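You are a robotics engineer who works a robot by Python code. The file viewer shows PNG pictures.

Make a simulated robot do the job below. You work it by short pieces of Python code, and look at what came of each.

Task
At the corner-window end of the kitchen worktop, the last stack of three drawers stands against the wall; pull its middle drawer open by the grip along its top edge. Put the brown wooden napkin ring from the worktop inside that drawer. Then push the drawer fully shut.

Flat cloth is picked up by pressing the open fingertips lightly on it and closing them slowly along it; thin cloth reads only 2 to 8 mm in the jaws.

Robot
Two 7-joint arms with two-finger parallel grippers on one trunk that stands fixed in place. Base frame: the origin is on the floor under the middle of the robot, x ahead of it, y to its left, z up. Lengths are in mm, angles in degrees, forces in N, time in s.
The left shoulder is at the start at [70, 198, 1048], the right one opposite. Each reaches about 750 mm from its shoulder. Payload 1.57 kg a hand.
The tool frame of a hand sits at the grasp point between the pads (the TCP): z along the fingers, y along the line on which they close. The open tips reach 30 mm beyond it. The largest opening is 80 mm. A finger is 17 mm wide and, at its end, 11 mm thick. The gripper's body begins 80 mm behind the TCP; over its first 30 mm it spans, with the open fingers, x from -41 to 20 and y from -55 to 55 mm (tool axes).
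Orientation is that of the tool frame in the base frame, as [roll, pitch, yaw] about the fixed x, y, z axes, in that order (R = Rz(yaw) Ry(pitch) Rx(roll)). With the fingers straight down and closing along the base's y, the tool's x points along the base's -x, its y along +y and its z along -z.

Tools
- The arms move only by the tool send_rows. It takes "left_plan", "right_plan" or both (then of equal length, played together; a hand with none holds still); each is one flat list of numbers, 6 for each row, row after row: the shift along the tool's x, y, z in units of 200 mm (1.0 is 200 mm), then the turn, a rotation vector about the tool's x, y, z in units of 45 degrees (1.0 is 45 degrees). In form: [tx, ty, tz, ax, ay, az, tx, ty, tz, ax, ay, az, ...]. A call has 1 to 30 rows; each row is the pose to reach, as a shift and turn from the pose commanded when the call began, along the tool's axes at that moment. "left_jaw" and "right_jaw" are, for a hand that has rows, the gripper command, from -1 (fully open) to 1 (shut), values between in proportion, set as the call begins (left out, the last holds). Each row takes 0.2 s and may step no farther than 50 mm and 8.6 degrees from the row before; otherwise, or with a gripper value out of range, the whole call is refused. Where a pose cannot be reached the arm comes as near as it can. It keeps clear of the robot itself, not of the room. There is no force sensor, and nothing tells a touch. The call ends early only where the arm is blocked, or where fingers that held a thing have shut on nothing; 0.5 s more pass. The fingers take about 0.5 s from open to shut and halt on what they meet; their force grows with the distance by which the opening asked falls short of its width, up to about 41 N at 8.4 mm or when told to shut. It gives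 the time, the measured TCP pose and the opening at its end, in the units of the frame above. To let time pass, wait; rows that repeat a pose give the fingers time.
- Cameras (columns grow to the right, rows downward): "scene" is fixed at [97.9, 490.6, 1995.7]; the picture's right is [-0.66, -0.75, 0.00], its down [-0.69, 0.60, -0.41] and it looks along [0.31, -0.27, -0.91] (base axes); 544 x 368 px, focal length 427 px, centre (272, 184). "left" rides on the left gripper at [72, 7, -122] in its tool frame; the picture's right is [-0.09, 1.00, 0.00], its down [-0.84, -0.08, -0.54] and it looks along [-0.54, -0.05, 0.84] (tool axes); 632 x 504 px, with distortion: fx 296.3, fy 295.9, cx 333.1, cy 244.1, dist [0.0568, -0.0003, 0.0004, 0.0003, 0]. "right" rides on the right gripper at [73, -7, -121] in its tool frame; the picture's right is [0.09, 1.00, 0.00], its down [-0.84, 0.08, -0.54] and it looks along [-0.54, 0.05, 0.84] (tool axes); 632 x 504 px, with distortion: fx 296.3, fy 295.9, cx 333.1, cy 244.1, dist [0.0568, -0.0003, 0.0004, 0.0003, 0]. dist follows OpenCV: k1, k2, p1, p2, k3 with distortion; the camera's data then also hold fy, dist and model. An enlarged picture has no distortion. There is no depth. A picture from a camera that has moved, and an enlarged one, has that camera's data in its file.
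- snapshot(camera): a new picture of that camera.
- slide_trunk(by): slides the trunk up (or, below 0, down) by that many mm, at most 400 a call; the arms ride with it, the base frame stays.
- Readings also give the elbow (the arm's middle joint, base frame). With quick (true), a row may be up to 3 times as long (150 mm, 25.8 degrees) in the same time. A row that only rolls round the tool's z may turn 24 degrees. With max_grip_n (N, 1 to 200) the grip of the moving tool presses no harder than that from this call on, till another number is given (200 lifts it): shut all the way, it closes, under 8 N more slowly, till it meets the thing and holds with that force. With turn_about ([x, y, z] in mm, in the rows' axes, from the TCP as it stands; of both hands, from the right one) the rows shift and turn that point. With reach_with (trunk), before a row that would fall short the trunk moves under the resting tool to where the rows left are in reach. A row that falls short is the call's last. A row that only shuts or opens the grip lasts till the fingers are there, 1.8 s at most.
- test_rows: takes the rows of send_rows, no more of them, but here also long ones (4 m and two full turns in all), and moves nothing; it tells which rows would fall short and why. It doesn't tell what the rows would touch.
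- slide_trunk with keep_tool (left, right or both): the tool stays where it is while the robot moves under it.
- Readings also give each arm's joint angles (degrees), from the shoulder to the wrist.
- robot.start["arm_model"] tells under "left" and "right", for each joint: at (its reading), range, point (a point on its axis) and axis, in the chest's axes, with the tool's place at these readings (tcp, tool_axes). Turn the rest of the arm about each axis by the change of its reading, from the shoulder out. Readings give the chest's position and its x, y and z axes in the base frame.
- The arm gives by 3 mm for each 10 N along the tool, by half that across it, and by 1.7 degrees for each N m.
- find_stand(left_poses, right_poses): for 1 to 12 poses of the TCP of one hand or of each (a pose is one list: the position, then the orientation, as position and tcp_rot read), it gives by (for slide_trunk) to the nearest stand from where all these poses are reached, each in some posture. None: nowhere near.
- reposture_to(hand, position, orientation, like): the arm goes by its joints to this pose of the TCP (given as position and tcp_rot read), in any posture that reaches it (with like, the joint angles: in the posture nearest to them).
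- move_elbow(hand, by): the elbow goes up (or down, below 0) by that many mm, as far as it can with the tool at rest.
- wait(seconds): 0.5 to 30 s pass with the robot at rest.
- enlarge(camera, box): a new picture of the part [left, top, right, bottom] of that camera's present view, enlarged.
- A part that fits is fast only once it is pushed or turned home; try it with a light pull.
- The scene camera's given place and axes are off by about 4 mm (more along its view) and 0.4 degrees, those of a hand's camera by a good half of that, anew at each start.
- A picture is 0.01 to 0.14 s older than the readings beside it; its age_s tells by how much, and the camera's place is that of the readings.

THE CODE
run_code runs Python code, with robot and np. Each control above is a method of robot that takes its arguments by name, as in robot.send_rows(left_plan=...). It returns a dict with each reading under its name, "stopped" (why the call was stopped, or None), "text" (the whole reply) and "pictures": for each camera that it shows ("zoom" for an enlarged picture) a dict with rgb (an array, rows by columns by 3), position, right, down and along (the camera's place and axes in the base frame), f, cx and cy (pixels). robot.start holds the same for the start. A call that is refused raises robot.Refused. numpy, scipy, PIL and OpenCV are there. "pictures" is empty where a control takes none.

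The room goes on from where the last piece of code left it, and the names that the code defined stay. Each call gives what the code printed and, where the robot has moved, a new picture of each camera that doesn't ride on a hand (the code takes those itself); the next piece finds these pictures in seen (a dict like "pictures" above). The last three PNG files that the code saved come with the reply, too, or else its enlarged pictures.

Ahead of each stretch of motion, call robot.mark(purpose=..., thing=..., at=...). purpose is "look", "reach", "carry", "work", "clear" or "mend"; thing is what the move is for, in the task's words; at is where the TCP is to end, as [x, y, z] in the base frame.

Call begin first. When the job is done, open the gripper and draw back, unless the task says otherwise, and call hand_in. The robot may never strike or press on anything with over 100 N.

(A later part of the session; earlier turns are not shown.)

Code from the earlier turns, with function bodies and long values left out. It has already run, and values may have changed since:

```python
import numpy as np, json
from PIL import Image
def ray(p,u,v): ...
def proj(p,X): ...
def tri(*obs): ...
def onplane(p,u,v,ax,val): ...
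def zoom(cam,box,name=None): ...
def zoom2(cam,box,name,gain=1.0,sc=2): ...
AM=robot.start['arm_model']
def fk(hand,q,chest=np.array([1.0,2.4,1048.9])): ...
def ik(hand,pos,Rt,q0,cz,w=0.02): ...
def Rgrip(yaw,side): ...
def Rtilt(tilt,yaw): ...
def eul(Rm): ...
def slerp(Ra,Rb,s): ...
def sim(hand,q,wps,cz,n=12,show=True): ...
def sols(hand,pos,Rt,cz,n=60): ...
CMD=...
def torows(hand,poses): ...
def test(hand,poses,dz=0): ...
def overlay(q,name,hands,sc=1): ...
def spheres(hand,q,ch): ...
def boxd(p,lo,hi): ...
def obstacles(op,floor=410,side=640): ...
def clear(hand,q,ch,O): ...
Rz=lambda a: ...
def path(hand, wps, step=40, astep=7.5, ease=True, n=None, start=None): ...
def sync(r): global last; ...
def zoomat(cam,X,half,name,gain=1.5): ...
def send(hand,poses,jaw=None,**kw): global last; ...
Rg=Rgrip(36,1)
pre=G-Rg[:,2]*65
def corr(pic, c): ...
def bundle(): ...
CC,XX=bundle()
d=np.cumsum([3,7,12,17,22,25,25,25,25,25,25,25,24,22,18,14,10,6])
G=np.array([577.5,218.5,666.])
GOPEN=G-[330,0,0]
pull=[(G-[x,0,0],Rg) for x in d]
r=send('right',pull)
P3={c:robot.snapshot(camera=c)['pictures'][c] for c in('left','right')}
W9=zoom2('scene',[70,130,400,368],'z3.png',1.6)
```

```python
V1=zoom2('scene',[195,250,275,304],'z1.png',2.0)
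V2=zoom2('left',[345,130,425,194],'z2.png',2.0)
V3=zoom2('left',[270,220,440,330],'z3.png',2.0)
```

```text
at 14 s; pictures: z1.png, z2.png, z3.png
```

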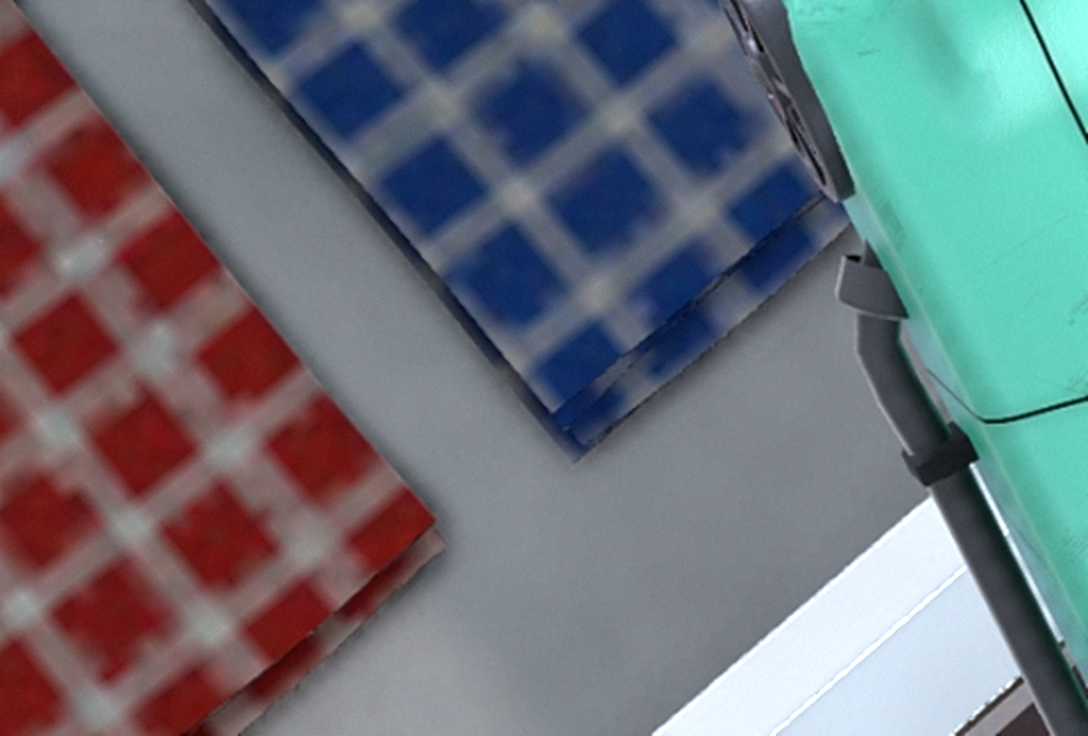

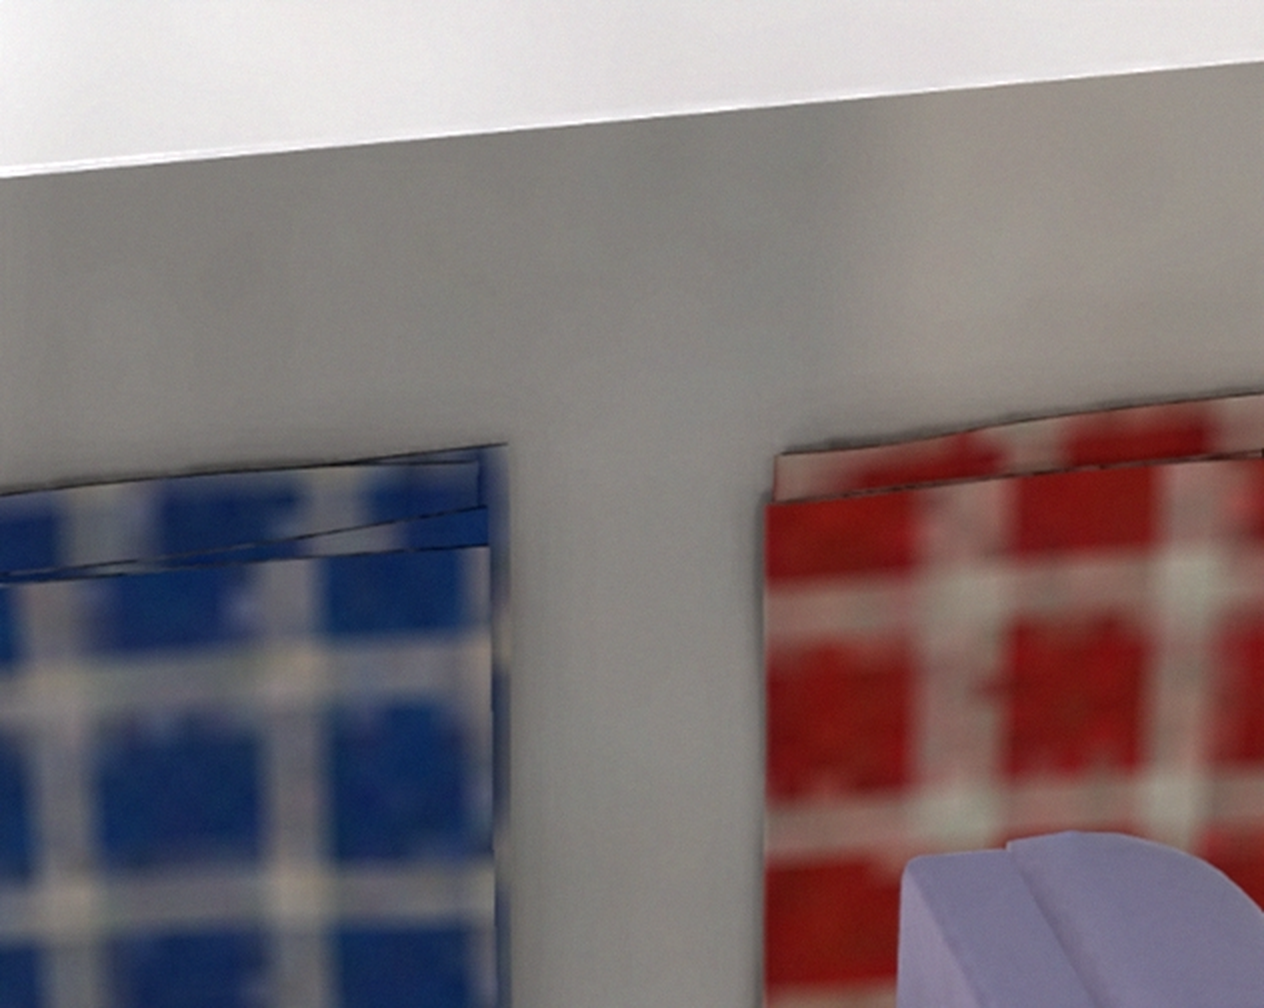

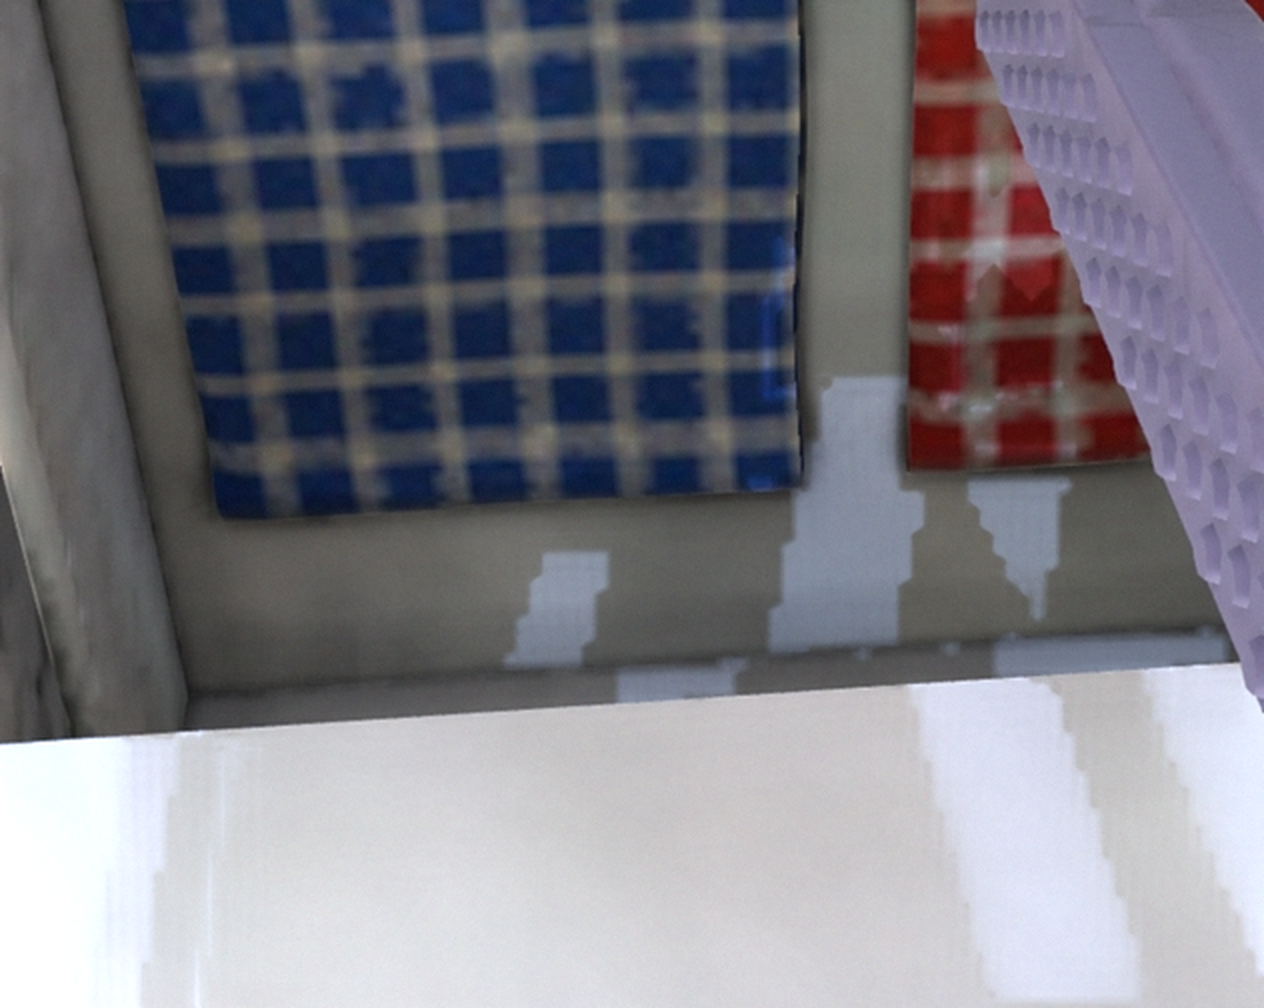

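```python
cS=lambda p:corr(p,CC[0]);cL=lambda p:corr(p,CC[1]);cR=lambda p:corr(p,CC[2])
L3=P3['left']
print('blue bottom corner',tri((cS(V1),576,463),(cL(V2),509,444)))
print('blue top corner',tri((cS(V1),552,415),(cL(V2),489,546)))
print('red bottom corner',tri((cS(V1),444,545),(cL(V2),778,455)))
print('red top corner',tri((cS(V1),436,522),(cL(V2),765,505)))
print('blue cross',tri((cS(V1),597,292),(cL(V2),297,680)))
print('red far corner',tri((cS(W9),365,632),(cL(L3),997/2,293/2)))
for z in (410,420,430):
    print(z,[onplane(cL(V3),u,v,2,z).tolist() for u,v in((219,518),(802,487),(908,470),(187,693),(1100,637))],onplane(cL(L3),559/2,340/2,2,z),onplane(cL(L3),1028/2,262/2,2,z))
print('front top corners',onplane(cL(L3),374/2,285/2,2,672),onplane(cL(L3),382/2,309/2,2,672),onplane(cL(L3),392/2,243/2,2,672))
ringc=np.array([643.3,23,922.])
for tilt in (30,35,40):
  for yaw in (-20,-10,0,10):
    Rp=Rtilt(tilt,yaw);T=ringc-Rp[:,2]*20
    print(tilt,yaw,end=' ');test('left',path('left',[(T-Rp[:,2]*70,Rp)])+[(T,Rp)])
```

```text
blue bottom corner (array([407.3, 385.5, 417.7]), [1.1, 1.1])
blue top corner (array([421.7, 382.2, 419.3]), [0.7, 0.7])
red bottom corner (array([413.9, 426. , 414.3]), [1.3, 1.3])
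red top corner (array([419.9, 423.8, 417.6]), [0.8, 0.8])
blue cross (array([439.2, 352.3, 421.5]), [0.9, 0.9])
red far corner (array([407.1, 655.3, 424.4]), [1.7, 1.7])
410 [[750.2, 146.5, 410.0], [755.5, 384.1, 410.0], [750.6, 426.7, 410.0], [845.0, 117.8, 410.0], [847.7, 509.0, 410.0]] [415.6 149.5 410. ] [379.1 688.8 410. ]
420 [[742.3, 148.7, 420.0], [747.5, 383.0, 420.0], [742.6, 424.9, 420.0], [835.7, 120.4, 420.0], [838.4, 506.1, 420.0]] [412.4 151.7 420. ] [376.4 683.4 420. ]
430 [[734.4, 150.9, 430.0], [739.4, 381.8, 430.0], [734.7, 423.2, 430.0], [826.4, 123.1, 430.0], [829.1, 503.2, 430.0]] [409.2 153.9 430. ] [373.7 677.9 430. ]
front top corners [280.5  81.9 672. ] [297.6  81.3 672. ] [254.  104.7 672. ]
30 -20 left hand would fall short: row 9, 10, 11, 12, 13, 14 (row 9: joint 2 at its end (1 is at the shoulder); short by 24.0 mm and 2.0 degrees; another posture of the arm reaches the last pose; with reach_with the robot looks for a place from which the rows are in reach)
30 -10 left hand would fall short: row 9, 10, 11, 12, 13, 14 (row 9: joint 2 at its end (1 is at the shoulder); short by 35.0 mm and 3.0 degrees; another posture of the arm reaches the last pose; with reach_with the robot looks for a place from which the rows are in reach)
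30 0 left hand would fall short: row 8, 9, 10, 11, 12, 13, 14 (row 8: joint 2 at its end (1 is at the shoulder); short by 10.0 mm and 1.0 degrees; another posture of the arm reaches the last pose; with reach_with the robot looks for a place from which the rows are in reach)
30 10 left hand would fall short: row 8, 9, 10, 11, 12, 13, 14 (row 8: joint 2 at its end (1 is at the shoulder); short by 24.0 mm and 2.0 degrees; another posture of the arm reaches the last pose; with reach_with the robot looks for a place from which the rows are in reach)
35 -20 left hand would fall short: row 10, 11, 12, 13, 14 (row 10: joint 2 at its end (1 is at the shoulder); short by 32.0 mm and 3.0 degrees; another posture of the arm reaches the last pose; with reach_with the robot looks for a place from which the rows are in reach)
35 -10 left hand would fall short: row 9, 10, 11, 12, 13, 14 (row 9: joint 2 at its end (1 is at the shoulder); short by 12.0 mm and 1.0 degrees; another posture of the arm reaches the last pose; with reach_with the robot looks for a place from which the rows are in reach)
35 0 left hand would fall short: row 9, 10, 11, 12, 13, 14 (row 9: joint 2 at its end (1 is at the shoulder); short by 31.0 mm and 2.0 degrees; another posture of the arm reaches the last pose; with reach_with the robot looks for a place from which the rows are in reach)
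35 10 left hand would fall short: row 8, 9, 10, 11, 12, 13, 14 (row 8: joint 2 at its end (1 is at the shoulder); short by 11.0 mm and 1.0 degrees; another posture of the arm reaches the last pose; with reach_with the robot looks for a place from which the rows are in reach)
40 -20 left hand would fall short: row 10, 11, 12, 13 (row 10: joint 2 at its end (1 is at the shoulder); short by 30.0 mm and 3.0 degrees; another posture of the arm reaches the last pose; with reach_with the robot looks for a place from which the rows are in reach)
40 -10 left hand would fall short: row 10, 11, 12, 13, 14 (row 10: joint 2 at its end (1 is at the shoulder); short by 22.0 mm and 2.0 degrees; another posture of the arm reaches the last pose; with reach_with the robot looks for a place from which the rows are in reach)
40 0 left hand would fall short: row 9, 10, 11, 12, 13, 14 (row 9: joint 2 at its end (1 is at the shoulder); short by 11.0 mm and 1.0 degrees; another posture of the arm reaches the last pose; with reach_with the robot looks for a place from which the rows are in reach)
40 10 left hand would fall short: row 9, 10, 11, 12, 13, 14 (row 9: joint 2 at its end (1 is at the shoulder); short by 35.0 mm and 3.0 degrees; another posture of the arm reaches the last pose; with reach_with the robot looks for a place from which the rows are in reach)
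at 14 s; pictures: scene
```

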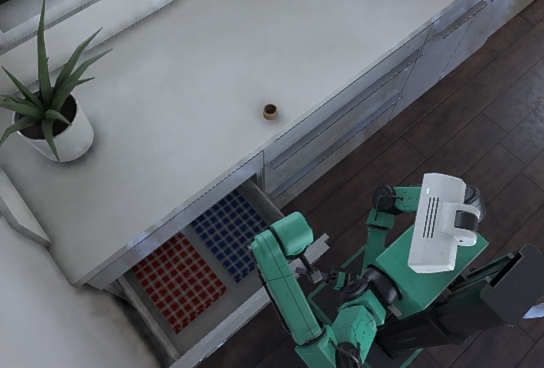

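```python
ch=np.array(last['chest position']);qL=np.array(last['left_joint angles'])
O=obstacles(325,floor=422,side=600)
for tilt,yaw in ((35,-10),(35,0),(35,10)):
    Rp=Rtilt(tilt,yaw);T=ringc-Rp[:,2]*20
    for back,up in ((90,10),):
      for q0 in ([112,25,-80,55,-96,85,-160],[125,25,-110,55,-70,70,-160],[100,20,-50,55,-120,95,-160]):
        PP=T-Rp[:,2]*back+[0,0,up]
        qg,e=ik('left',PP,Rp,np.array(q0,float),ch[2]);qt,e2=ik('left',T,Rp,qg,ch[2])
        p0=fk('left',qL,ch)[0];tr=[fk('left',qL+(qg-qL)*s,ch)[0] for s in np.linspace(0,1,11)]
        u=(PP-p0)/np.linalg.norm(PP-p0);dev=max(np.linalg.norm(np.cross(u,p-p0)) for p in tr)
        print(tilt,yaw,PP.round(0),qg.round(0),round(e,1),qt.round(0),round(e2,1),'dev',round(dev),min(clear('left',qL+(qg-qL)*s,ch,O) for s in np.linspace(0,1,11)))
    print(np.array(tr).round(0).tolist())
```

```text
35 -10 [ 581.   34. 1022.] [ 122.    8.  -78.   36.  -95.   92. -161.] 0.0 [ 113.    7.  -81.   34.  -98.   82. -162.] 0.0 dev 180 (74, 'body', 'worktop')
35 -10 [ 581.   34. 1022.] [ 132.    8. -108.   37.  -66.   84. -162.] 0.0 [ 122.    6. -111.   35.  -68.   73. -163.] 0.0 dev 157 (59, 'body', 'worktop')
35 -10 [ 581.   34. 1022.] [ 113.    5.  -51.   38. -122.  100. -163.] 0.0 [ 104.    4.  -53.   36. -125.   89. -164.] 0.0 dev 198 (85, 'body', 'worktop')
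[[257.0, 292.0, 996.0], [279.0, 341.0, 995.0], [310.0, 380.0, 982.0], [351.0, 400.0, 961.0], [403.0, 395.0, 941.0], [459.0, 366.0, 930.0], [511.0, 315.0, 930.0], [552.0, 248.0, 942.0], [578.0, 174.0, 964.0], [587.0, 101.0, 991.0], [582.0, 33.0, 1022.0]]
35 0 [ 580.   23. 1022.] [ 124.    2.  -81.   30.  -98.   94. -153.] 0.0 [ 114.    2.  -83.   29. -101.   84. -153.] 0.0 dev 188 (64, 'body', 'worktop')
35 0 [ 580.   23. 1022.] [ 133.    2. -111.   31.  -68.   87. -153.] 0.0 [ 123.    1. -114.   30.  -70.   76. -153.] 0.0 dev 166 (47, 'body', 'worktop')
35 0 [ 580.   23. 1022.] [ 116.   -0.  -53.   32. -127.  101. -154.] 0.0 [ 106.    0.  -55.   32. -129.   91. -155.] 0.0 dev 207 (78, 'body', 'worktop')
[[257.0, 292.0, 996.0], [280.0, 344.0, 995.0], [312.0, 385.0, 980.0], [357.0, 404.0, 957.0], [412.0, 397.0, 936.0], [470.0, 363.0, 924.0], [523.0, 307.0, 924.0], [562.0, 235.0, 938.0], [584.0, 159.0, 960.0], [590.0, 86.0, 989.0], [581.0, 23.0, 1022.0]]
35 10 [ 581.   12. 1022.] [ 126.   -9.  -83.   14. -101.   96. -149.] 0.1 [ 116.   -6.  -85.   19. -103.   86. -146.] 0.0 dev 206 (41, 'body', 'worktop')
35 10 [ 581.   12. 1022.] [ 131.  -10. -114.   15.  -69.   92. -149.] 0.1 [ 121.   -7. -116.   20.  -72.   81. -146.] 0.0 dev 190 (13, 'body', 'worktop')
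35 10 [ 581.   12. 1022.] [ 122.   -9.  -53.   17. -132.  100. -149.] 0.1 [ 110.   -6.  -56.   22. -133.   91. -147.] 0.0 dev 225 (67, 'body', 'worktop')
[[257.0, 292.0, 996.0], [283.0, 350.0, 999.0], [319.0, 396.0, 984.0], [369.0, 417.0, 959.0], [430.0, 407.0, 934.0], [494.0, 365.0, 921.0], [548.0, 298.0, 922.0], [584.0, 218.0, 936.0], [600.0, 138.0, 959.0], [598.0, 67.0, 987.0], [582.0, 12.0, 1022.0]]
at 14 s; pictures: none, as the robot has not moved
```

```python
_sph=spheres
def spheres(hand,q,ch):
    S=_sph(hand,q,ch);tcp,Rm,_,_=fk(hand,q,ch)
    return S+[(tcp+Rm@[0,y,z],11,'finger') for y in(-43,43) for z in FZ]
FZ=(22,-20)
print('check IK vs robot');sim('right',np.array([70.6,-9.5,-124.7,46.7,-45.9,-42.1,-119.2]),[(GOPEN,Rg)],898,n=20)
sim('right',np.array(AM['right']['at']),[(pre,Rg)],898,n=20)
Rp=Rtilt(35,-10);T=ringc-Rp[:,2]*20
for PP,Rq in (((500,90,1050),Rtilt(35,-10)),((540,60,1050),Rtilt(35,-10)),((520,100,1040),Rtilt(35,-10))):
  for q0 in ([120,25,-95,55,-85,85,-160],[130,25,-115,55,-70,70,-160]):
    PP=np.array(PP,float)
    qg,e=ik('left',PP,Rq,np.array(q0,float),ch[2])
    tr=[fk('left',qL+(qg-qL)*s,ch)[0] for s in np.linspace(0,1,11)]
    u=(PP-p0)/np.linalg.norm(PP-p0);dev=max(np.linalg.norm(np.cross(u,p-p0)) for p in tr)
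    print(PP,qg.round(0),round(e,1),'dev',round(dev),'minz',round(min(p[2] for p in tr)),min(clear('left',qL+(qg-qL)*s,ch,O) for s in np.linspace(0,1,21)))
    FZ=()
    q=sim('left',qg,[(T,Rp),((600,50,990),Rp),((500,280,880),Rtilt(35,15)),((530,320,620),Rtilt(35,35)),((550,320,452),Rtilt(35,40))],ch[2])
    print(clear('left',q,ch,O));FZ=(22,-20)
```

```text
check IK vs robot
[247.5 218.5 666. ] q [  51.  -11. -132.   97.  -43.  -95. -159.] err 0.0 0.0 elbow [ 246. -130.  732.] wrist [ 78.  95. 666.]
[520.41389537 176.7939586  670.        ] q [  13.   -6.  -34.   80. -164.    4. -103.] err 0.0 0.2 elbow [ 148. -155.  663.] wrist [351.  53. 670.]
[ 500.   90. 1050.] [ 134.   29.  -89.   64.  -81.   96. -152.] 0.0 dev 127 minz 950 (85, 'finger', 'worktop')
[632.00274957  24.99201006 938.38304089] q [ 117.    7.  -94.   34.  -85.   78. -162.] err 0.0 0.0 elbow [ 295.  201. 1009.] wrist [ 513.   46. 1110.]
[600.  50. 990.] q [ 123.   13.  -92.   40.  -84.   84. -161.] err 0.0 0.0 elbow [ 279.  228. 1033.] wrist [ 481.   71. 1162.]
[500. 280. 880.] q [ 126.   67. -101.   99.  -98.   86. -136.] err 0.0 0.0 elbow [170. 419. 967.] wrist [ 384.  249. 1052.]
[530. 320. 620.] q [  99.   60. -116.   93. -122.   62.  -99.] err 0.0 0.0 elbow [217. 402. 910.] wrist [431. 251. 792.]
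[550. 320. 452.] q [  74.   37. -116.   58. -128.   45.  -87.] err 0.0 0.0 elbow [272. 329. 826.] wrist [458. 243. 624.]
(68, 'cam', 'floor')
[ 500.   90. 1050.] [ 146.   28. -110.   65.  -65.   87. -155.] 0.0 dev 113 minz 953 (88, 'finger', 'worktop')
[632.00274957  24.99201006 938.38304089] q [ 123.    6. -114.   35.  -65.   73. -163.] err 0.0 0.0 elbow [ 286.  199. 1025.] wrist [ 513.   46. 1110.]
[600.  50. 990.] q [ 130.   12. -112.   41.  -65.   78. -162.] err 0.0 0.0 elbow [ 266.  226. 1052.] wrist [ 481.   71. 1162.]
[500. 280. 880.] q [ 148.   63. -128.   99.  -89.   77. -135.] err 0.0 0.0 elbow [ 153.  412. 1002.] wrist [ 384.  249. 1052.]
[530. 320. 620.] q [ 115.   51. -138.   92. -114.   53.  -93.] err 0.0 0.0 elbow [232. 383. 952.] wrist [431. 251. 792.]
[550. 320. 452.] q [  81.   31. -134.   57. -117.   38.  -82.] err 0.0 0.0 elbow [288. 310. 846.] wrist [458. 243. 624.]
(65, 'fore', 'top')
[ 540.   60. 1050.] [ 132.   18.  -90.   48.  -81.   93. -157.] 0.0 dev 150 minz 942 (47, 'finger', 'worktop')
[632.00274957  24.99201006 938.38304089] q [ 117.    7.  -94.   34.  -85.   78. -162.] err 0.0 0.0 elbow [ 295.  201. 1010.] wrist [ 513.   46. 1110.]
[600.  50. 990.] q [ 123.   13.  -93.   40.  -84.   84. -161.] err 0.0 0.0 elbow [ 279.  228. 1034.] wrist [ 481.   71. 1162.]
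[500. 280. 880.] q [ 127.   67. -101.   99.  -97.   86. -136.] err 0.0 0.0 elbow [169. 419. 967.] wrist [ 384.  249. 1052.]
[530. 320. 620.] q [  99.   59. -116.   93. -122.   62.  -99.] err 0.0 0.0 elbow [217. 402. 911.] wrist [431. 251. 792.]
[550. 320. 452.] q [  74.   37. -116.   58. -128.   44.  -87.] err 0.0 0.0 elbow [272. 329. 827.] wrist [458. 243. 624.]
(68, 'cam', 'floor')
[ 540.   60. 1050.] [ 140.   17. -110.   49.  -64.   86. -159.] 0.0 dev 134 minz 943 (48, 'finger', 'worktop')
[632.00274957  24.99201006 938.38304089] q [ 123.    6. -114.   35.  -65.   73. -163.] err 0.0 0.0 elbow [ 286.  199. 1025.] wrist [ 513.   46. 1110.]
[600.  50. 990.] q [ 130.   12. -112.   41.  -65.   78. -162.] err 0.0 0.0 elbow [ 266.  226. 1052.] wrist [ 481.   71. 1162.]
[500. 280. 880.] q [ 148.   63. -128.   99.  -89.   77. -135.] err 0.0 0.0 elbow [ 153.  412. 1003.] wrist [ 384.  249. 1052.]
[530. 320. 620.] q [ 115.   51. -139.   92. -114.   53.  -93.] err 0.0 0.0 elbow [232. 383. 952.] wrist [431. 251. 792.]
[550. 320. 452.] q [  81.   31. -134.   57. -117.   38.  -82.] err 0.0 0.0 elbow [289. 310. 846.] wrist [458. 243. 624.]
(65, 'fore', 'top')
[ 520.  100. 1040.] [ 132.   29.  -89.   62.  -81.   94. -155.] 0.0 dev 132 minz 944 (67, 'finger', 'worktop')
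[632.00274957  24.99201006 938.38304089] q [ 117.    7.  -94.   34.  -85.   78. -162.] err 0.0 0.0 elbow [ 295.  201. 1009.] wrist [ 513.   46. 1110.]
[600.  50. 990.] q [ 123.   13.  -92.   40.  -84.   84. -161.] err 0.0 0.0 elbow [ 279.  228. 1033.] wrist [ 481.   71. 1162.]
[500. 280. 880.] q [ 126.   67. -101.   99.  -98.   86. -136.] err 0.0 0.0 elbow [170. 419. 967.] wrist [ 384.  249. 1052.]
[530. 320. 620.] q [  99.   60. -116.   93. -122.   62.  -99.] err 0.0 0.0 elbow [217. 402. 910.] wrist [431. 251. 792.]
[550. 320. 452.] q [  74.   37. -116.   58. -128.   45.  -87.] err 0.0 0.0 elbow [272. 329. 826.] wrist [458. 243. 624.]
(68, 'cam', 'floor')
[ 520.  100. 1040.] [ 143.   28. -110.   63.  -65.   85. -157.] 0.0 dev 117 minz 946 (69, 'finger', 'worktop')
[632.00274957  24.99201006 938.38304089] q [ 123.    6. -114.   35.  -65.   73. -163.] err 0.0 0.0 elbow [ 286.  199. 1025.] wrist [ 513.   46. 1110.]
[600.  50. 990.] q [ 130.   12. -112.   41.  -65.   78. -162.] err 0.0 0.0 elbow [ 266.  226. 1052.] wrist [ 481.   71. 1162.]
[500. 280. 880.] q [ 148.   63. -128.   99.  -89.   77. -135.] err 0.0 0.0 elbow [ 153.  412. 1002.] wrist [ 384.  249. 1052.]
[530. 320. 620.] q [ 115.   51. -138.   92. -114.   53.  -93.] err 0.0 0.0 elbow [232. 383. 952.] wrist [431. 251. 792.]
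[550. 320. 452.] q [  81.   31. -134.   57. -117.   38.  -82.] err 0.0 0.0 elbow [288. 310. 846.] wrist [458. 243. 624.]
(65, 'fore', 'top')
at 14 s; pictures: none, as the robot has not moved
```

```python
robot.mark(purpose='reach',thing='brown wooden napkin ring',at=T.round(1).tolist())
PP=np.array([505,85,1048.])
r=robot.reposture_to(hand='left',position=PP.tolist(),orientation=eul(Rp).tolist(),like=[140,28,-100,64,-73,91,-153]);print(r['text']);last=r
CMD['left']=(PP,Rp);print(eul(Rp))
P4=robot.snapshot(camera='left')['pictures']['left']
Image.fromarray(P4['rgb']).resize((1264,1008),Image.LANCZOS).save('left.png')
U1=zoomat('left',ringc,70,'z1.png',1.0)
```

```text
Traceback (most recent call last):
  File "code25", line 4, in <module>
    r=robot.reposture_to(hand='left',position=PP.tolist(),orientation=eul(Rp).tolist(),like=[140,28,-100,64,-73,91,-153]);print(r['text']);last=r
Refused: it found no way there; nothing moved
at 14 s; pictures: scene
```

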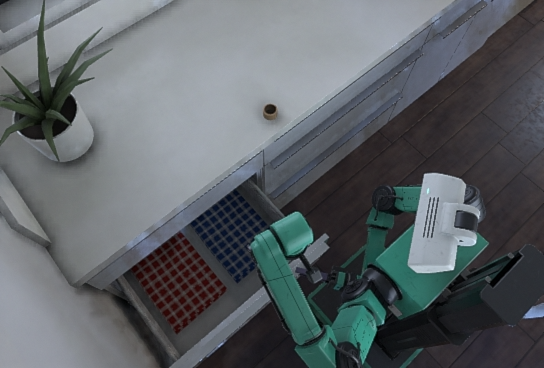

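```python
cands=[]
for PP in ((505,85,1048),(505,85,1080),(480,120,1060),(480,120,1090),(440,160,1050),(400,200,1040),(520,140,1070)):
 for tl,yw in ((35,-10),(45,-10),(25,-10),(45,0)):
  for q0 in ([135,28,-100,64,-73,91,-153],[115,28,-65,64,-105,100,-153]):
    PP=np.array(PP,float);Rq=Rtilt(tl,yw)
    qg,e=ik('left',PP,Rq,np.array(q0,float),ch[2])
    tr=[fk('left',qL+(qg-qL)*s,ch)[0] for s in np.linspace(0,1,21)]
    u=(PP-p0)/np.linalg.norm(PP-p0);dev=max(np.linalg.norm(np.cross(u,p-p0)) for p in tr)
    print(PP,tl,yw,qg.round(0),round(e,1),'dev',round(dev),'sink',round(p0[2]-min(p[2] for p in tr)),min(clear('left',qL+(qg-qL)*s,ch,O) for s in np.linspace(0,1,11)))
```

```text
[ 505.   85. 1048.] 35 -10 [ 139.   28.  -98.   63.  -73.   91. -153.] 0.0 dev 123 sink 46 (82, 'finger', 'worktop')
[ 505.   85. 1048.] 35 -10 [ 119.   25.  -63.   63. -101.  106. -153.] 0.0 dev 144 sink 51 (76, 'finger', 'worktop')
[ 505.   85. 1048.] 45 -10 [ 140.   35.  -97.   76.  -79.   82. -147.] 0.0 dev 120 sink 46 (85, 'finger', 'worktop')
[ 505.   85. 1048.] 45 -10 [ 117.   32.  -62.   77. -104.  100. -147.] 0.0 dev 139 sink 54 (78, 'finger', 'worktop')
[ 505.   85. 1048.] 25 -10 [ 137.   19. -100.   46.  -69.  101. -161.] 0.0 dev 134 sink 52 (74, 'finger', 'worktop')
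[ 505.   85. 1048.] 25 -10 [ 122.   17.  -64.   46. -101.  113. -160.] 0.0 dev 155 sink 51 (70, 'finger', 'worktop')
[ 505.   85. 1048.] 45 0 [ 142.   30. -100.   75.  -82.   86. -137.] 0.0 dev 122 sink 52 (86, 'finger', 'worktop')
[ 505.   85. 1048.] 45 0 [ 120.   28.  -65.   75. -108.  103. -138.] 0.0 dev 143 sink 60 (79, 'finger', 'worktop')
[ 505.   85. 1080.] 35 -10 [ 141.   23.  -98.   53.  -72.   95. -158.] 0.0 dev 132 sink 39 (87, 'finger', 'worktop')
[ 505.   85. 1080.] 35 -10 [ 124.   20.  -63.   53. -102.  108. -157.] 0.0 dev 152 sink 39 (85, 'finger', 'worktop')
[ 505.   85. 1080.] 45 -10 [ 142.   31.  -97.   68.  -77.   85. -151.] 0.0 dev 125 sink 37 (94, 'finger', 'worktop')
[ 505.   85. 1080.] 45 -10 [ 121.   28.  -61.   68. -104.  101. -151.] 0.0 dev 144 sink 42 (89, 'finger', 'worktop')
[ 505.   85. 1080.] 25 -10 [ 138.   12. -100.   32.  -69.  106. -167.] 0.0 dev 150 sink 50 (71, 'finger', 'worktop')
[ 505.   85. 1080.] 25 -10 [ 128.   10.  -64.   31. -103.  114. -167.] 0.0 dev 169 sink 41 (69, 'finger', 'worktop')
[ 505.   85. 1080.] 45 0 [ 144.   27. -100.   66.  -80.   88. -141.] 0.0 dev 127 sink 43 (93, 'finger', 'worktop')
[ 505.   85. 1080.] 45 0 [ 124.   24.  -64.   67. -108.  105. -142.] 0.0 dev 149 sink 48 (87, 'finger', 'worktop')
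[ 480.  120. 1060.] 35 -10 [ 142.   35.  -97.   69.  -73.   94. -154.] 0.0 dev 113 sink 40 (107, 'finger', 'worktop')
[ 480.  120. 1060.] 35 -10 [ 120.   32.  -61.   68.  -99.  110. -153.] 0.0 dev 130 sink 43 (104, 'finger', 'worktop')
[ 480.  120. 1060.] 45 -10 [ 143.   42.  -96.   81.  -78.   86. -149.] 0.0 dev 110 sink 40 (110, 'finger', 'worktop')
[ 480.  120. 1060.] 45 -10 [ 118.   38.  -59.   81. -101.  103. -149.] 0.0 dev 125 sink 45 (106, 'finger', 'worktop')
[ 480.  120. 1060.] 25 -10 [ 140.   27.  -99.   54.  -69.  104. -161.] 0.0 dev 122 sink 44 (101, 'finger', 'worktop')
[ 480.  120. 1060.] 25 -10 [ 125.   25.  -68.   53.  -94.  115. -159.] 0.0 dev 137 sink 44 (99, 'finger', 'worktop')
[ 480.  120. 1060.] 45 0 [ 145.   38.  -99.   80.  -82.   89. -138.] 0.0 dev 112 sink 45 (111, 'finger', 'worktop')
[ 480.  120. 1060.] 45 0 [ 121.   35.  -62.   81. -105.  107. -139.] 0.0 dev 130 sink 51 (107, 'finger', 'worktop')
[ 480.  120. 1090.] 35 -10 [ 143.   31.  -97.   59.  -72.   98. -158.] 0.0 dev 120 sink 33 (112, 'finger', 'worktop')
[ 480.  120. 1090.] 35 -10 [ 125.   27.  -61.   59. -100.  112. -158.] 0.0 dev 138 sink 33 (110, 'finger', 'worktop')
[ 480.  120. 1090.] 45 -10 [ 144.   38.  -96.   73.  -77.   89. -152.] 0.0 dev 114 sink 32 (117, 'finger', 'worktop')
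[ 480.  120. 1090.] 45 -10 [ 122.   34.  -59.   73. -101.  105. -152.] 0.0 dev 130 sink 34 (114, 'finger', 'worktop')
[ 480.  120. 1090.] 25 -10 [ 142.   21.  -99.   42.  -69.  108. -166.] 0.0 dev 134 sink 41 (101, 'finger', 'worktop')
[ 480.  120. 1090.] 25 -10 [ 133.   20.  -75.   41.  -90.  115. -165.] 0.0 dev 146 sink 37 (101, 'finger', 'worktop')
[ 480.  120. 1090.] 45 0 [ 147.   34.  -98.   72.  -80.   92. -143.] 0.0 dev 117 sink 38 (117, 'finger', 'worktop')
[ 480.  120. 1090.] 45 0 [ 125.   31.  -62.   73. -106.  108. -143.] 0.0 dev 135 sink 41 (113, 'finger', 'worktop')
[ 440.  160. 1050.] 35 -10 [ 144.   47.  -96.   82.  -73.   97. -153.] 0.0 dev 96 sink 38 (141, 'finger', 'worktop')
[ 440.  160. 1050.] 35 -10 [ 119.   43.  -58.   81.  -94.  113. -151.] 0.0 dev 107 sink 40 (141, 'finger', 'worktop')
[ 440.  160. 1050.] 45 -10 [ 145.   54.  -94.   93.  -78.   89. -148.] 0.0 dev 95 sink 39 (141, 'finger', 'worktop')
[ 440.  160. 1050.] 45 -10 [ 116.   49.  -56.   92.  -96.  106. -148.] 0.0 dev 103 sink 41 (143, 'finger', 'worktop')
[ 440.  160. 1050.] 25 -10 [ 143.   40.  -98.   70.  -69.  105. -157.] 0.0 dev 100 sink 40 (138, 'finger', 'worktop')
[ 440.  160. 1050.] 25 -10 [ 128.   39.  -73.   69.  -85.  115. -155.] 0.0 dev 109 sink 41 (139, 'finger', 'worktop')
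[ 440.  160. 1050.] 45 0 [ 148.   50.  -97.   92.  -82.   93. -138.] 0.0 dev 97 sink 44 (144, 'finger', 'worktop')
[ 440.  160. 1050.] 45 0 [ 119.   46.  -59.   92. -101.  110. -138.] 0.0 dev 108 sink 48 (145, 'finger', 'worktop')
[ 400.  200. 1040.] 35 -10 [ 147.   59.  -94.   92.  -73.  101. -153.] 0.0 dev 82 sink 38 (174, 'finger', 'worktop')
[ 400.  200. 1040.] 35 -10 [ 119.   54.  -57.   91.  -88.  115. -151.] 0.0 dev 87 sink 37 (175, 'finger', 'worktop')
[ 400.  200. 1040.] 45 -10 [ 147.   66.  -92.  101.  -77.   94. -150.] 0.0 dev 81 sink 38 (174, 'finger', 'worktop')
[ 400.  200. 1040.] 45 -10 [ 115.   60.  -53.  101.  -90.  107. -149.] 0.0 dev 83 sink 36 (175, 'finger', 'worktop')
[ 400.  200. 1040.] 25 -10 [ 146.   52.  -96.   81.  -69.  108. -156.] 0.0 dev 85 sink 39 (173, 'finger', 'worktop')
[ 400.  200. 1040.] 25 -10 [ 133.   51.  -78.   81.  -78.  115. -154.] 0.0 dev 89 sink 38 (175, 'finger', 'worktop')
[ 400.  200. 1040.] 45 0 [ 150.   62.  -94.  102.  -81.   98. -139.] 0.0 dev 84 sink 43 (178, 'finger', 'worktop')
[ 400.  200. 1040.] 45 0 [ 118.   57.  -55.  102.  -95.  112. -139.] 0.0 dev 88 sink 43 (179, 'finger', 'worktop')
[ 520.  140. 1070.] 35 -10 [ 139.   31.  -99.   55.  -74.   94. -164.] 0.0 dev 130 sink 45 (74, 'finger', 'worktop')
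[ 520.  140. 1070.] 35 -10 [ 122.   28.  -63.   55. -102.  107. -163.] 0.0 dev 148 sink 42 (76, 'finger', 'worktop')
[ 520.  140. 1070.] 45 -10 [ 140.   39.  -98.   70.  -78.   84. -157.] 0.0 dev 123 sink 42 (81, 'finger', 'worktop')
[ 520.  140. 1070.] 45 -10 [ 118.   36.  -61.   70. -103.  100. -157.] 0.0 dev 140 sink 42 (81, 'finger', 'worktop')
[ 520.  140. 1070.] 25 -10 [ 134.   20.  -92.   35.  -79.  107. -172.] 0.1 dev 151 sink 54 (61, 'finger', 'worktop')
[ 520.  140. 1070.] 25 -10 [ 127.   18.  -69.   35. -100.  113. -172.] 0.1 dev 163 sink 47 (64, 'finger', 'worktop')
[ 520.  140. 1070.] 45 0 [ 143.   35. -100.   69.  -82.   87. -147.] 0.0 dev 125 sink 49 (80, 'finger', 'worktop')
[ 520.  140. 1070.] 45 0 [ 121.   33.  -64.   70. -108.  103. -148.] 0.0 dev 144 sink 50 (80, 'finger', 'worktop')
at 14 s; pictures: none, as the robot has not moved
```

```python
robot.mark(purpose='reach',thing='brown wooden napkin ring',at=T.round(1).tolist())
ok=False
for PP,Rq,like in (((480,115,1085),Rtilt(38,-12),[142,33,-96,64,-74,94,-158]),((450,130,1085),Rtilt(40,-18),[142,40,-94,75,-72,90,-160]),((400,190,1070),Rtilt(35,-18),[145,55,-92,85,-70,100,-162])):
    PP=np.array(PP,float)
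    qg,e=ik('left',PP,Rq,np.array(like,float),ch[2])
    tr=[fk('left',qL+(qg-qL)*s,ch)[0] for s in np.linspace(0,1,21)]
    print(PP,qg.round(0),round(e,1),'sink',round(p0[2]-min(p[2] for p in tr)))
    try:
        r=robot.reposture_to(hand='left',position=PP.tolist(),orientation=eul(Rq).tolist(),like=qg.round(1).tolist());print(r['text']);last=r;ok=True;break
    except robot.Refused as ex: print('refused',ex)
if ok:
    CMD['left']=(PP,Rq);print(eul(Rq))
    P4=robot.snapshot(camera='left')['pictures']['left']
    Image.fromarray(P4['rgb']).resize((1264,1008),Image.LANCZOS).save('left.png')
    U1=zoomat('left',ringc,60,'z1.png',1.0)
```

```text
[ 480.  115. 1085.] [ 143.   34.  -95.   65.  -73.   94. -157.] 0.0 sink 32
refused it found no way there; nothing moved
[ 450.  130. 1085.] [ 144.   43.  -93.   75.  -71.   93. -160.] 0.0 sink 26
refused it found no way there; nothing moved
[ 400.  190. 1070.] [ 146.   55.  -92.   83.  -69.  103. -162.] 0.0 sink 26
refused it found no way there; nothing moved
at 14 s; pictures: scene
```

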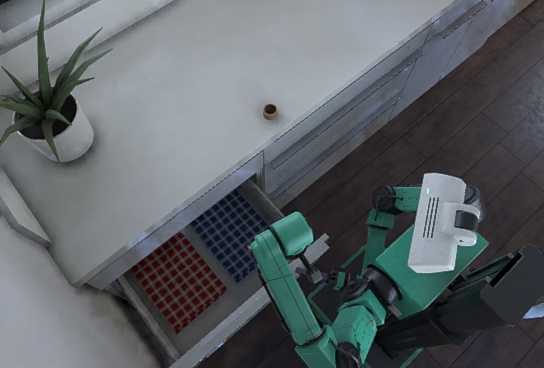

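```python
import time
t0=time.time()
def tq(hand,poses):
    return robot.test_rows(**{hand+'_plan':torows(hand,poses)})['text']
print(CMD['left'])
PRE=T-Rp[:,2]*100+[0,0,0]
for via in ((400,395,940),(400,395,900),(420,450,940),(420,450,900),(450,350,900),(380,330,900),(400,400,850),(450,450,1000),(350,400,900)):
  for tl,yw in ((20,-5),(40,-10),(55,-10)):
    w=[(via,Rtilt(tl,yw)),(PRE,Rp)]
    ps=path('left',w)
    q=sim('left',qL,ps+[(T,Rp)],ch[2],n=1,show=False)
    print(via,tl,yw,len(ps),q.round(0),tq('left',ps+[(T,Rp)])[:140])
print(time.time()-t0)
```

```text
(array([258.4, 292.8, 996.1]), array([[-0.99999848, -0.00174533,  0.        ],
       [-0.00174533,  0.99999848, -0.        ],
       [-0.        , -0.        , -1.        ]]))
(400, 395, 940) 20 -5 18 [ -66.  147.   90.   72.  -91.   67. -150.] left hand would fall short: row 4, 5, 6, 7, 8, 9, 15, 16, 17, 18, 19 (row 4: joint 6, 7 at its end (1 is at the shoulder); short by 19.0 mm 
(400, 395, 940) 40 -10 18 [ -66.  147.   90.   72.  -91.   67. -150.] left hand would fall short: row 4, 5, 6, 7, 8, 9, 16, 17, 18, 19 (row 4: joint 6, 7 at its end (1 is at the shoulder); short by 10.0 mm and 
(400, 395, 940) 55 -10 20 [ 125.    5. -120.   35.  -59.   71. -163.] left hand would fall short: row 5, 6, 7, 8, 9, 10, 11 (row 5: joint 6, 7 at its end (1 is at the shoulder); short by 10.0 mm and 3.0 degrees
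(400, 395, 900) 20 -5 18 [ -66.  147.   90.   72.  -91.   67. -150.] left hand would fall short: row 5, 6, 7, 8, 15, 16, 17, 18, 19 (row 5: joint 6, 7 at its end (1 is at the shoulder); short by 35.0 mm and 4.
(400, 395, 900) 40 -10 19 [ 112.    7.  -78.   34. -100.   82. -162.] left hand would fall short: row 5, 6, 7, 8, 9, 10 (row 5: joint 6, 7 at its end (1 is at the shoulder); short by 33.0 mm and 7.0 degrees; an
(400, 395, 900) 55 -10 20 [ 118.    7.  -98.   34.  -81.   77. -162.] left hand would fall short: row 5, 6, 7, 8, 9, 10, 11 (row 5: joint 7 at its end (1 is at the shoulder); short by 14.0 mm and 4.0 degrees; a
(420, 450, 940) 20 -5 20 [ -66.  147.   90.   72.  -91.   67. -150.] left hand would fall short: row 3, 4, 5, 6, 7, 8, 9, 10, 11, 12, 17, 18, 19, 20, 21 (row 3: joint 6, 7 at its end (1 is at the shoulder); sh
(420, 450, 940) 40 -10 20 [ 114.    7.  -84.   34.  -94.   81. -162.] left hand would fall short: row 3, 4, 5, 6, 7, 8, 9, 10, 11, 12, 17, 18, 19, 20, 21 (row 3: joint 6, 7 at its end (1 is at the shoulder); sh
(420, 450, 940) 55 -10 21 [ 112.    7.  -80.   34.  -99.   82. -162.] left hand would fall short: row 4, 5, 6, 7, 8, 9, 10, 11, 12 (row 4: joint 6, 7 at its end (1 is at the shoulder); short by 22.0 mm and 5.0 
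(420, 450, 900) 20 -5 20 [ -66.  147.   90.   72.  -91.   67. -150.] left hand would fall short: row 3, 4, 5, 6, 7, 8, 9, 10, 11, 12, 17, 18, 19, 20, 21 (row 3: joint 6, 7 at its end (1 is at the shoulder); sh
(420, 450, 900) 40 -10 20 [ -66.  147.   90.   72.  -91.   67. -150.] left hand would fall short: row 4, 5, 6, 7, 8, 9, 10, 11, 12 (row 4: joint 6, 7 at its end (1 is at the shoulder); short by 34.0 mm and 6.0 
(420, 450, 900) 55 -10 21 [ 111.    6.  -77.   34. -101.   83. -162.] left hand would fall short: row 4, 5, 6, 7, 8, 9, 10, 11, 12 (row 4: joint 6, 7 at its end (1 is at the shoulder); short by 17.0 mm and 4.0 
(450, 350, 900) 20 -5 17 [ -66.  147.   90.   72.  -91.   67. -150.] left hand would fall short: row 7, 14, 15, 16, 17, 18 (row 7: joint 1, 7 at its end (1 is at the shoulder); short by 30.0 mm and 3.0 degrees
(450, 350, 900) 40 -10 17 [ 108.    6.  -67.   34. -111.   85. -163.] left hand would fall short: row 6, 7, 8 (row 6: joint 7 at its end (1 is at the shoulder); short by 35.0 mm and 7.0 degrees; another posture
(450, 350, 900) 55 -10 19 [ 116.    7.  -91.   34.  -88.   79. -162.] left hand would fall short: row 6, 7, 8, 9 (row 6: joint 7 at its end (1 is at the shoulder); short by 13.0 mm and 4.0 degrees; another post
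(380, 330, 900) 20 -5 16 [ -66.  147.   90.   72.  -91.   67. -150.] left hand would fall short: row 13, 14, 15, 16, 17 (row 13: joint 2 at its end (1 is at the shoulder); short by 6.0 mm and 0.0 degrees; anot
(380, 330, 900) 40 -10 17 [ 124.    5. -118.   35.  -61.   71. -163.] left hand would fall short: row 6 (row 6: joint 7 at its end (1 is at the shoulder); short by 6.0 mm and 2.0 degrees; another posture of the
(380, 330, 900) 55 -10 19 [ 119.    7. -102.   34.  -77.   76. -162.] left hand would fall short: row 7, 8, 9 (row 7: joint 7 at its end (1 is at the shoulder); short by 15.0 mm and 5.0 degrees; another posture
(400, 400, 850) 20 -5 20 [ -66.  147.   90.   72.  -91.   67. -150.] left hand would fall short: row 5, 6, 7, 8, 9 (row 5: joint 6, 7 at its end (1 is at the shoulder); short by 8.0 mm and 1.0 degrees; another
(400, 400, 850) 40 -10 20 [ 110.    6.  -74.   34. -105.   84. -162.] left hand would fall short: row 5, 6, 7, 8, 9, 10 (row 5: joint 7 at its end (1 is at the shoulder); short by 34.0 mm and 6.0 degrees; anoth
(400, 400, 850) 55 -10 21 [ 111.    6.  -77.   34. -101.   83. -162.] left hand would fall short: row 5, 6, 7, 8, 9, 10, 11 (row 5: joint 7 at its end (1 is at the shoulder); short by 17.0 mm and 4.0 degrees; a
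(450, 450, 1000) 20 -5 20 [ -66.  147.   90.   72.  -91.   67. -150.] left hand would fall short: row 2, 3, 4, 5, 6, 7, 8, 9, 10, 11, 12, 13, 14, 16, 17, 18, 19, 20, 21 (row 2: joint 6, 7 at its end (1 is at th
(450, 450, 1000) 40 -10 20 [ -66.  147.   90.   72.  -91.   67. -150.] left hand would fall short: row 3, 4, 5, 6, 7, 8, 9, 10, 11, 12, 13, 17, 18, 19, 20, 21 (row 3: joint 6, 7 at its end (1 is at the shoulder)
(450, 450, 1000) 55 -10 21 [ -66.  147.   90.   72.  -91.   67. -150.] left hand would fall short: row 3, 4, 5, 6, 7, 8, 9, 10, 11, 12, 13, 18, 19, 20, 21, 22 (row 3: joint 6, 7 at its end (1 is at the shoulder)
(350, 400, 900) 20 -5 18 [ 110.    6.  -72.   34. -107.   84. -162.] left hand would fall short: row 4, 5, 6, 7, 8 (row 4: joint 6, 7 at its end (1 is at the shoulder); short by 18.0 mm and 2.0 degrees; anothe
(350, 400, 900) 40 -10 19 [ 126.    5. -125.   36.  -54.   69. -164.] left hand would fall short: row 4, 5, 6, 7, 8, 9 (row 4: joint 6, 7 at its end (1 is at the shoulder); short by 9.0 mm and 2.0 degrees; anot
(350, 400, 900) 55 -10 21 [ 118.    7.  -99.   34.  -80.   77. -162.] left hand would fall short: row 5, 6, 7, 8, 9, 10, 11 (row 5: joint 6, 7 at its end (1 is at the shoulder); short by 9.0 mm and 3.0 degrees;
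35.30616092681885
at 14 s; pictures: scene
```

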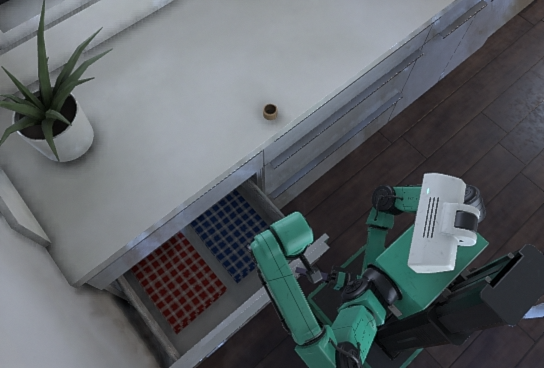

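```python
t0=time.time()
PRE=T-Rp[:,2]*100+[-15,0,0]
good=[]
for via in ((380,310,900),(380,270,900),(380,230,900),(380,270,930),(400,230,930),(350,270,940),(380,310,940)):
  for tl,yw in ((40,0),(40,12),(52,0),(52,12)):
    w=[(via,Rtilt(tl,yw)),(PRE,Rp)]
    ps=path('left',w)
    q=qL;cl=[]
    for x in ps:
        q,e=ik('left',x[0],x[1],q,ch[2]);cl.append(clear('left',q,ch,O))
    tx=tq('left',ps+[(T,Rp)])
    print(via,tl,yw,len(ps),q.round(0),min(cl),tx[27:130] if 'short' in tx else tx)
print(time.time()-t0)
```

```text
(380, 310, 900) 40 0 16 [ -52.  147.   88.   73.  -82.   79. -148.] (52, 'finger', 'worktop') every row is in reach
(380, 310, 900) 40 12 17 [ -52.  147.   88.   73.  -82.   79. -148.] (55, 'finger', 'worktop')  row 15, 16, 17, 18 (row 15: joint 2 at its end (1 is at the shoulder); short by 31.0 mm and 2.0 degree
(380, 310, 900) 52 0 18 [ 112.   10.  -52.   48. -120.  103. -158.] (57, 'finger', 'worktop') every row is in reach
(380, 310, 900) 52 12 18 [ -52.  147.   88.   73.  -82.   79. -148.] (60, 'finger', 'worktop') every row is in reach
(380, 270, 900) 40 0 16 [ -52.  147.   88.   73.  -82.   79. -148.] (55, 'finger', 'worktop')  row 14, 15, 16, 17 (row 14: joint 2 at its end (1 is at the shoulder); short by 27.0 mm and 1.0 degree
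(380, 270, 900) 40 12 16 [ -52.  147.   88.   73.  -82.   79. -148.] (57, 'finger', 'worktop')  row 14, 15, 16, 17 (row 14: joint 2 at its end (1 is at the shoulder); short by 30.0 mm and 2.0 degree
(380, 270, 900) 52 0 17 [ 111.    9.  -49.   48. -122.  104. -159.] (59, 'finger', 'worktop') every row is in reach
(380, 270, 900) 52 12 17 [ -52.  147.   88.   73.  -82.   79. -148.] (61, 'finger', 'worktop')  row 15, 16, 17, 18 (row 15: joint 2 at its end (1 is at the shoulder); short by 22.0 mm and 2.0 degree
(380, 230, 900) 40 0 15 [ -52.  147.   88.   73.  -82.   79. -148.] (56, 'finger', 'worktop')  row 13, 14, 15, 16 (row 13: joint 2 at its end (1 is at the shoulder); short by 23.0 mm and 1.0 degree
(380, 230, 900) 40 12 15 [ -52.  147.   88.   73.  -82.   79. -148.] (58, 'finger', 'worktop')  row 13, 14, 15, 16 (row 13: joint 2 at its end (1 is at the shoulder); short by 28.0 mm and 3.0 degree
(380, 230, 900) 52 0 17 [ -52.  147.   88.   73.  -82.   79. -148.] (60, 'finger', 'worktop')  row 15, 16, 17, 18 (row 15: joint 2 at its end (1 is at the shoulder); short by 20.0 mm and 2.0 degree
(380, 230, 900) 52 12 17 [ -52.  147.   88.   73.  -82.   79. -148.] (62, 'finger', 'worktop')  row 15, 16, 17, 18 (row 15: joint 2 at its end (1 is at the shoulder); short by 25.0 mm and 3.0 degree
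(380, 270, 930) 40 0 15 [ -52.  147.   88.   73.  -82.   79. -148.] (64, 'finger', 'worktop')  row 13, 14, 15, 16 (row 13: joint 2 at its end (1 is at the shoulder); short by 22.0 mm and 1.0 degree
(380, 270, 930) 40 12 16 [ -52.  147.   88.   73.  -82.   79. -148.] (66, 'finger', 'worktop')  row 14, 15, 16, 17 (row 14: joint 2 at its end (1 is at the shoulder); short by 32.0 mm and 2.0 degree
(380, 270, 930) 52 0 17 [ -52.  147.   88.   73.  -82.   79. -148.] (67, 'finger', 'worktop') every row is in reach
(380, 270, 930) 52 12 17 [ -52.  147.   88.   73.  -82.   79. -148.] (67, 'finger', 'worktop')  row 15, 16, 17, 18 (row 15: joint 2 at its end (1 is at the shoulder); short by 23.0 mm and 2.0 degree
(400, 230, 930) 40 0 14 [ -52.  147.   88.   73.  -82.   79. -148.] (61, 'finger', 'worktop')  row 12, 13, 14, 15 (row 12: joint 2 at its end (1 is at the shoulder); short by 21.0 mm and 1.0 degree
(400, 230, 930) 40 12 15 [ -52.  147.   88.   73.  -82.   79. -148.] (64, 'finger', 'worktop')  row 13, 14, 15, 16 (row 13: joint 2 at its end (1 is at the shoulder); short by 30.0 mm and 3.0 degree
(400, 230, 930) 52 0 16 [ -52.  147.   88.   73.  -82.   79. -148.] (65, 'finger', 'worktop')  row 14, 15, 16, 17 (row 14: joint 2 at its end (1 is at the shoulder); short by 18.0 mm and 2.0 degree
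(400, 230, 930) 52 12 16 [ -52.  147.   88.   73.  -82.   79. -148.] (67, 'finger', 'worktop')  row 14, 15, 16, 17 (row 14: joint 2 at its end (1 is at the shoulder); short by 24.0 mm and 3.0 degree
(350, 270, 940) 40 0 16 [ -52.  147.   88.   73.  -82.   79. -148.] (68, 'finger', 'worktop')  row 14, 15, 16, 17 (row 14: joint 2 at its end (1 is at the shoulder); short by 27.0 mm and 1.0 degree
(350, 270, 940) 40 12 16 [ -52.  147.   88.   73.  -82.   79. -148.] (68, 'finger', 'worktop')  row 14, 15, 16, 17 (row 14: joint 2 at its end (1 is at the shoulder); short by 30.0 mm and 2.0 degree
(350, 270, 940) 52 0 17 [ -52.  147.   88.   73.  -82.   79. -148.] (68, 'finger', 'worktop') every row is in reach
(350, 270, 940) 52 12 17 [ -52.  147.   88.   73.  -82.   79. -148.] (68, 'finger', 'worktop')  row 15, 16, 17, 18 (row 15: joint 2 at its end (1 is at the shoulder); short by 23.0 mm and 2.0 degree
(380, 310, 940) 40 0 16 [ -52.  147.   88.   73.  -82.   79. -148.] (67, 'finger', 'worktop')  row 14, 15, 16, 17 (row 14: joint 2 at its end (1 is at the shoulder); short by 27.0 mm and 1.0 degree
(380, 310, 940) 40 12 16 [ -52.  147.   88.   73.  -82.   79. -148.] (67, 'finger', 'worktop')  row 14, 15, 16, 17 (row 14: joint 2 at its end (1 is at the shoulder); short by 30.0 mm and 2.0 degree
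(380, 310, 940) 52 0 18 [ -52.  147.   88.   73.  -82.   79. -148.] (68, 'finger', 'worktop') every row is in reach
(380, 310, 940) 52 12 18 [ -52.  147.   88.   73.  -82.   79. -148.] (68, 'finger', 'worktop')  row 16, 17, 18, 19 (row 16: joint 2 at its end (1 is at the shoulder); short by 24.0 mm and 2.0 degree
31.053601503372192
at 14 s; pictures: scene
```

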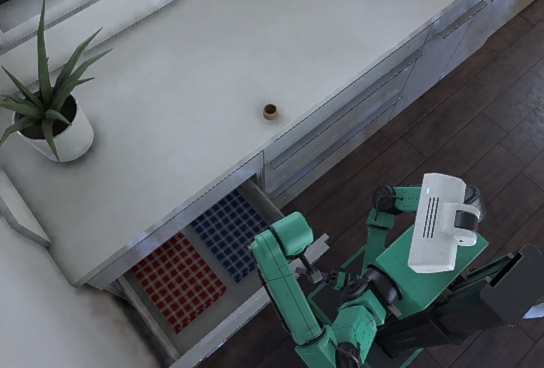

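```python
ps=path('left',[((375,295,915),Rtilt(52,0)),(PRE,Rp)])
tx=tq('left',ps+[(T,Rp)]);print(tx)
if 'every row' in tx:
    robot.mark(purpose='reach',thing='brown wooden napkin ring',at=T.round(1).tolist())
    r=send('left',ps)
    print(PRE,eul(Rp))
    P4=robot.snapshot(camera='left')['pictures']['left']
    Image.fromarray(P4['rgb']).resize((1264,1008),Image.LANCZOS).save('left.png')
    U1=zoomat('left',ringc,60,'z1.png',1.0)
```

```text
every row is in reach
t: 18.8
left_position: [558.2, 34.2, 1019.7]
left_tcp_rot: [-179.9, 34.9, 170.0]
left_gripper_width: 80.0
left_joint angles: [115.7, 11.7, -61.0, 48.2, -110.2, 100.7, -156.1]
left_elbow: [287.2, 226.1, 1018.0]
right_position: [247.8, 218.5, 665.6]
right_tcp_rot: [90.0, 0.2, 125.8]
right_gripper_width: 12.7
right_joint angles: [46.9, -8.8, -129.1, 96.0, -47.8, -92.4, -162.2]
right_elbow: [234.4, -136.3, 718.5]
left joints allow a turn about the tool's z of: [10.0, -330.0]
trunk travel left (down, up): [-472.0, 468.0]
chest position: [1.5, 0.3, 897.1]
chest axes: [[1.0, 0.0, -0.0022], [0.0, 1.0, -0.0011], [0.0022, 0.0011, 1.0]]
[ 560.51649742   34.95206035 1020.29824531] [180.  35. 170.]
at 19 s; pictures: scene, left.png, z1.png
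```

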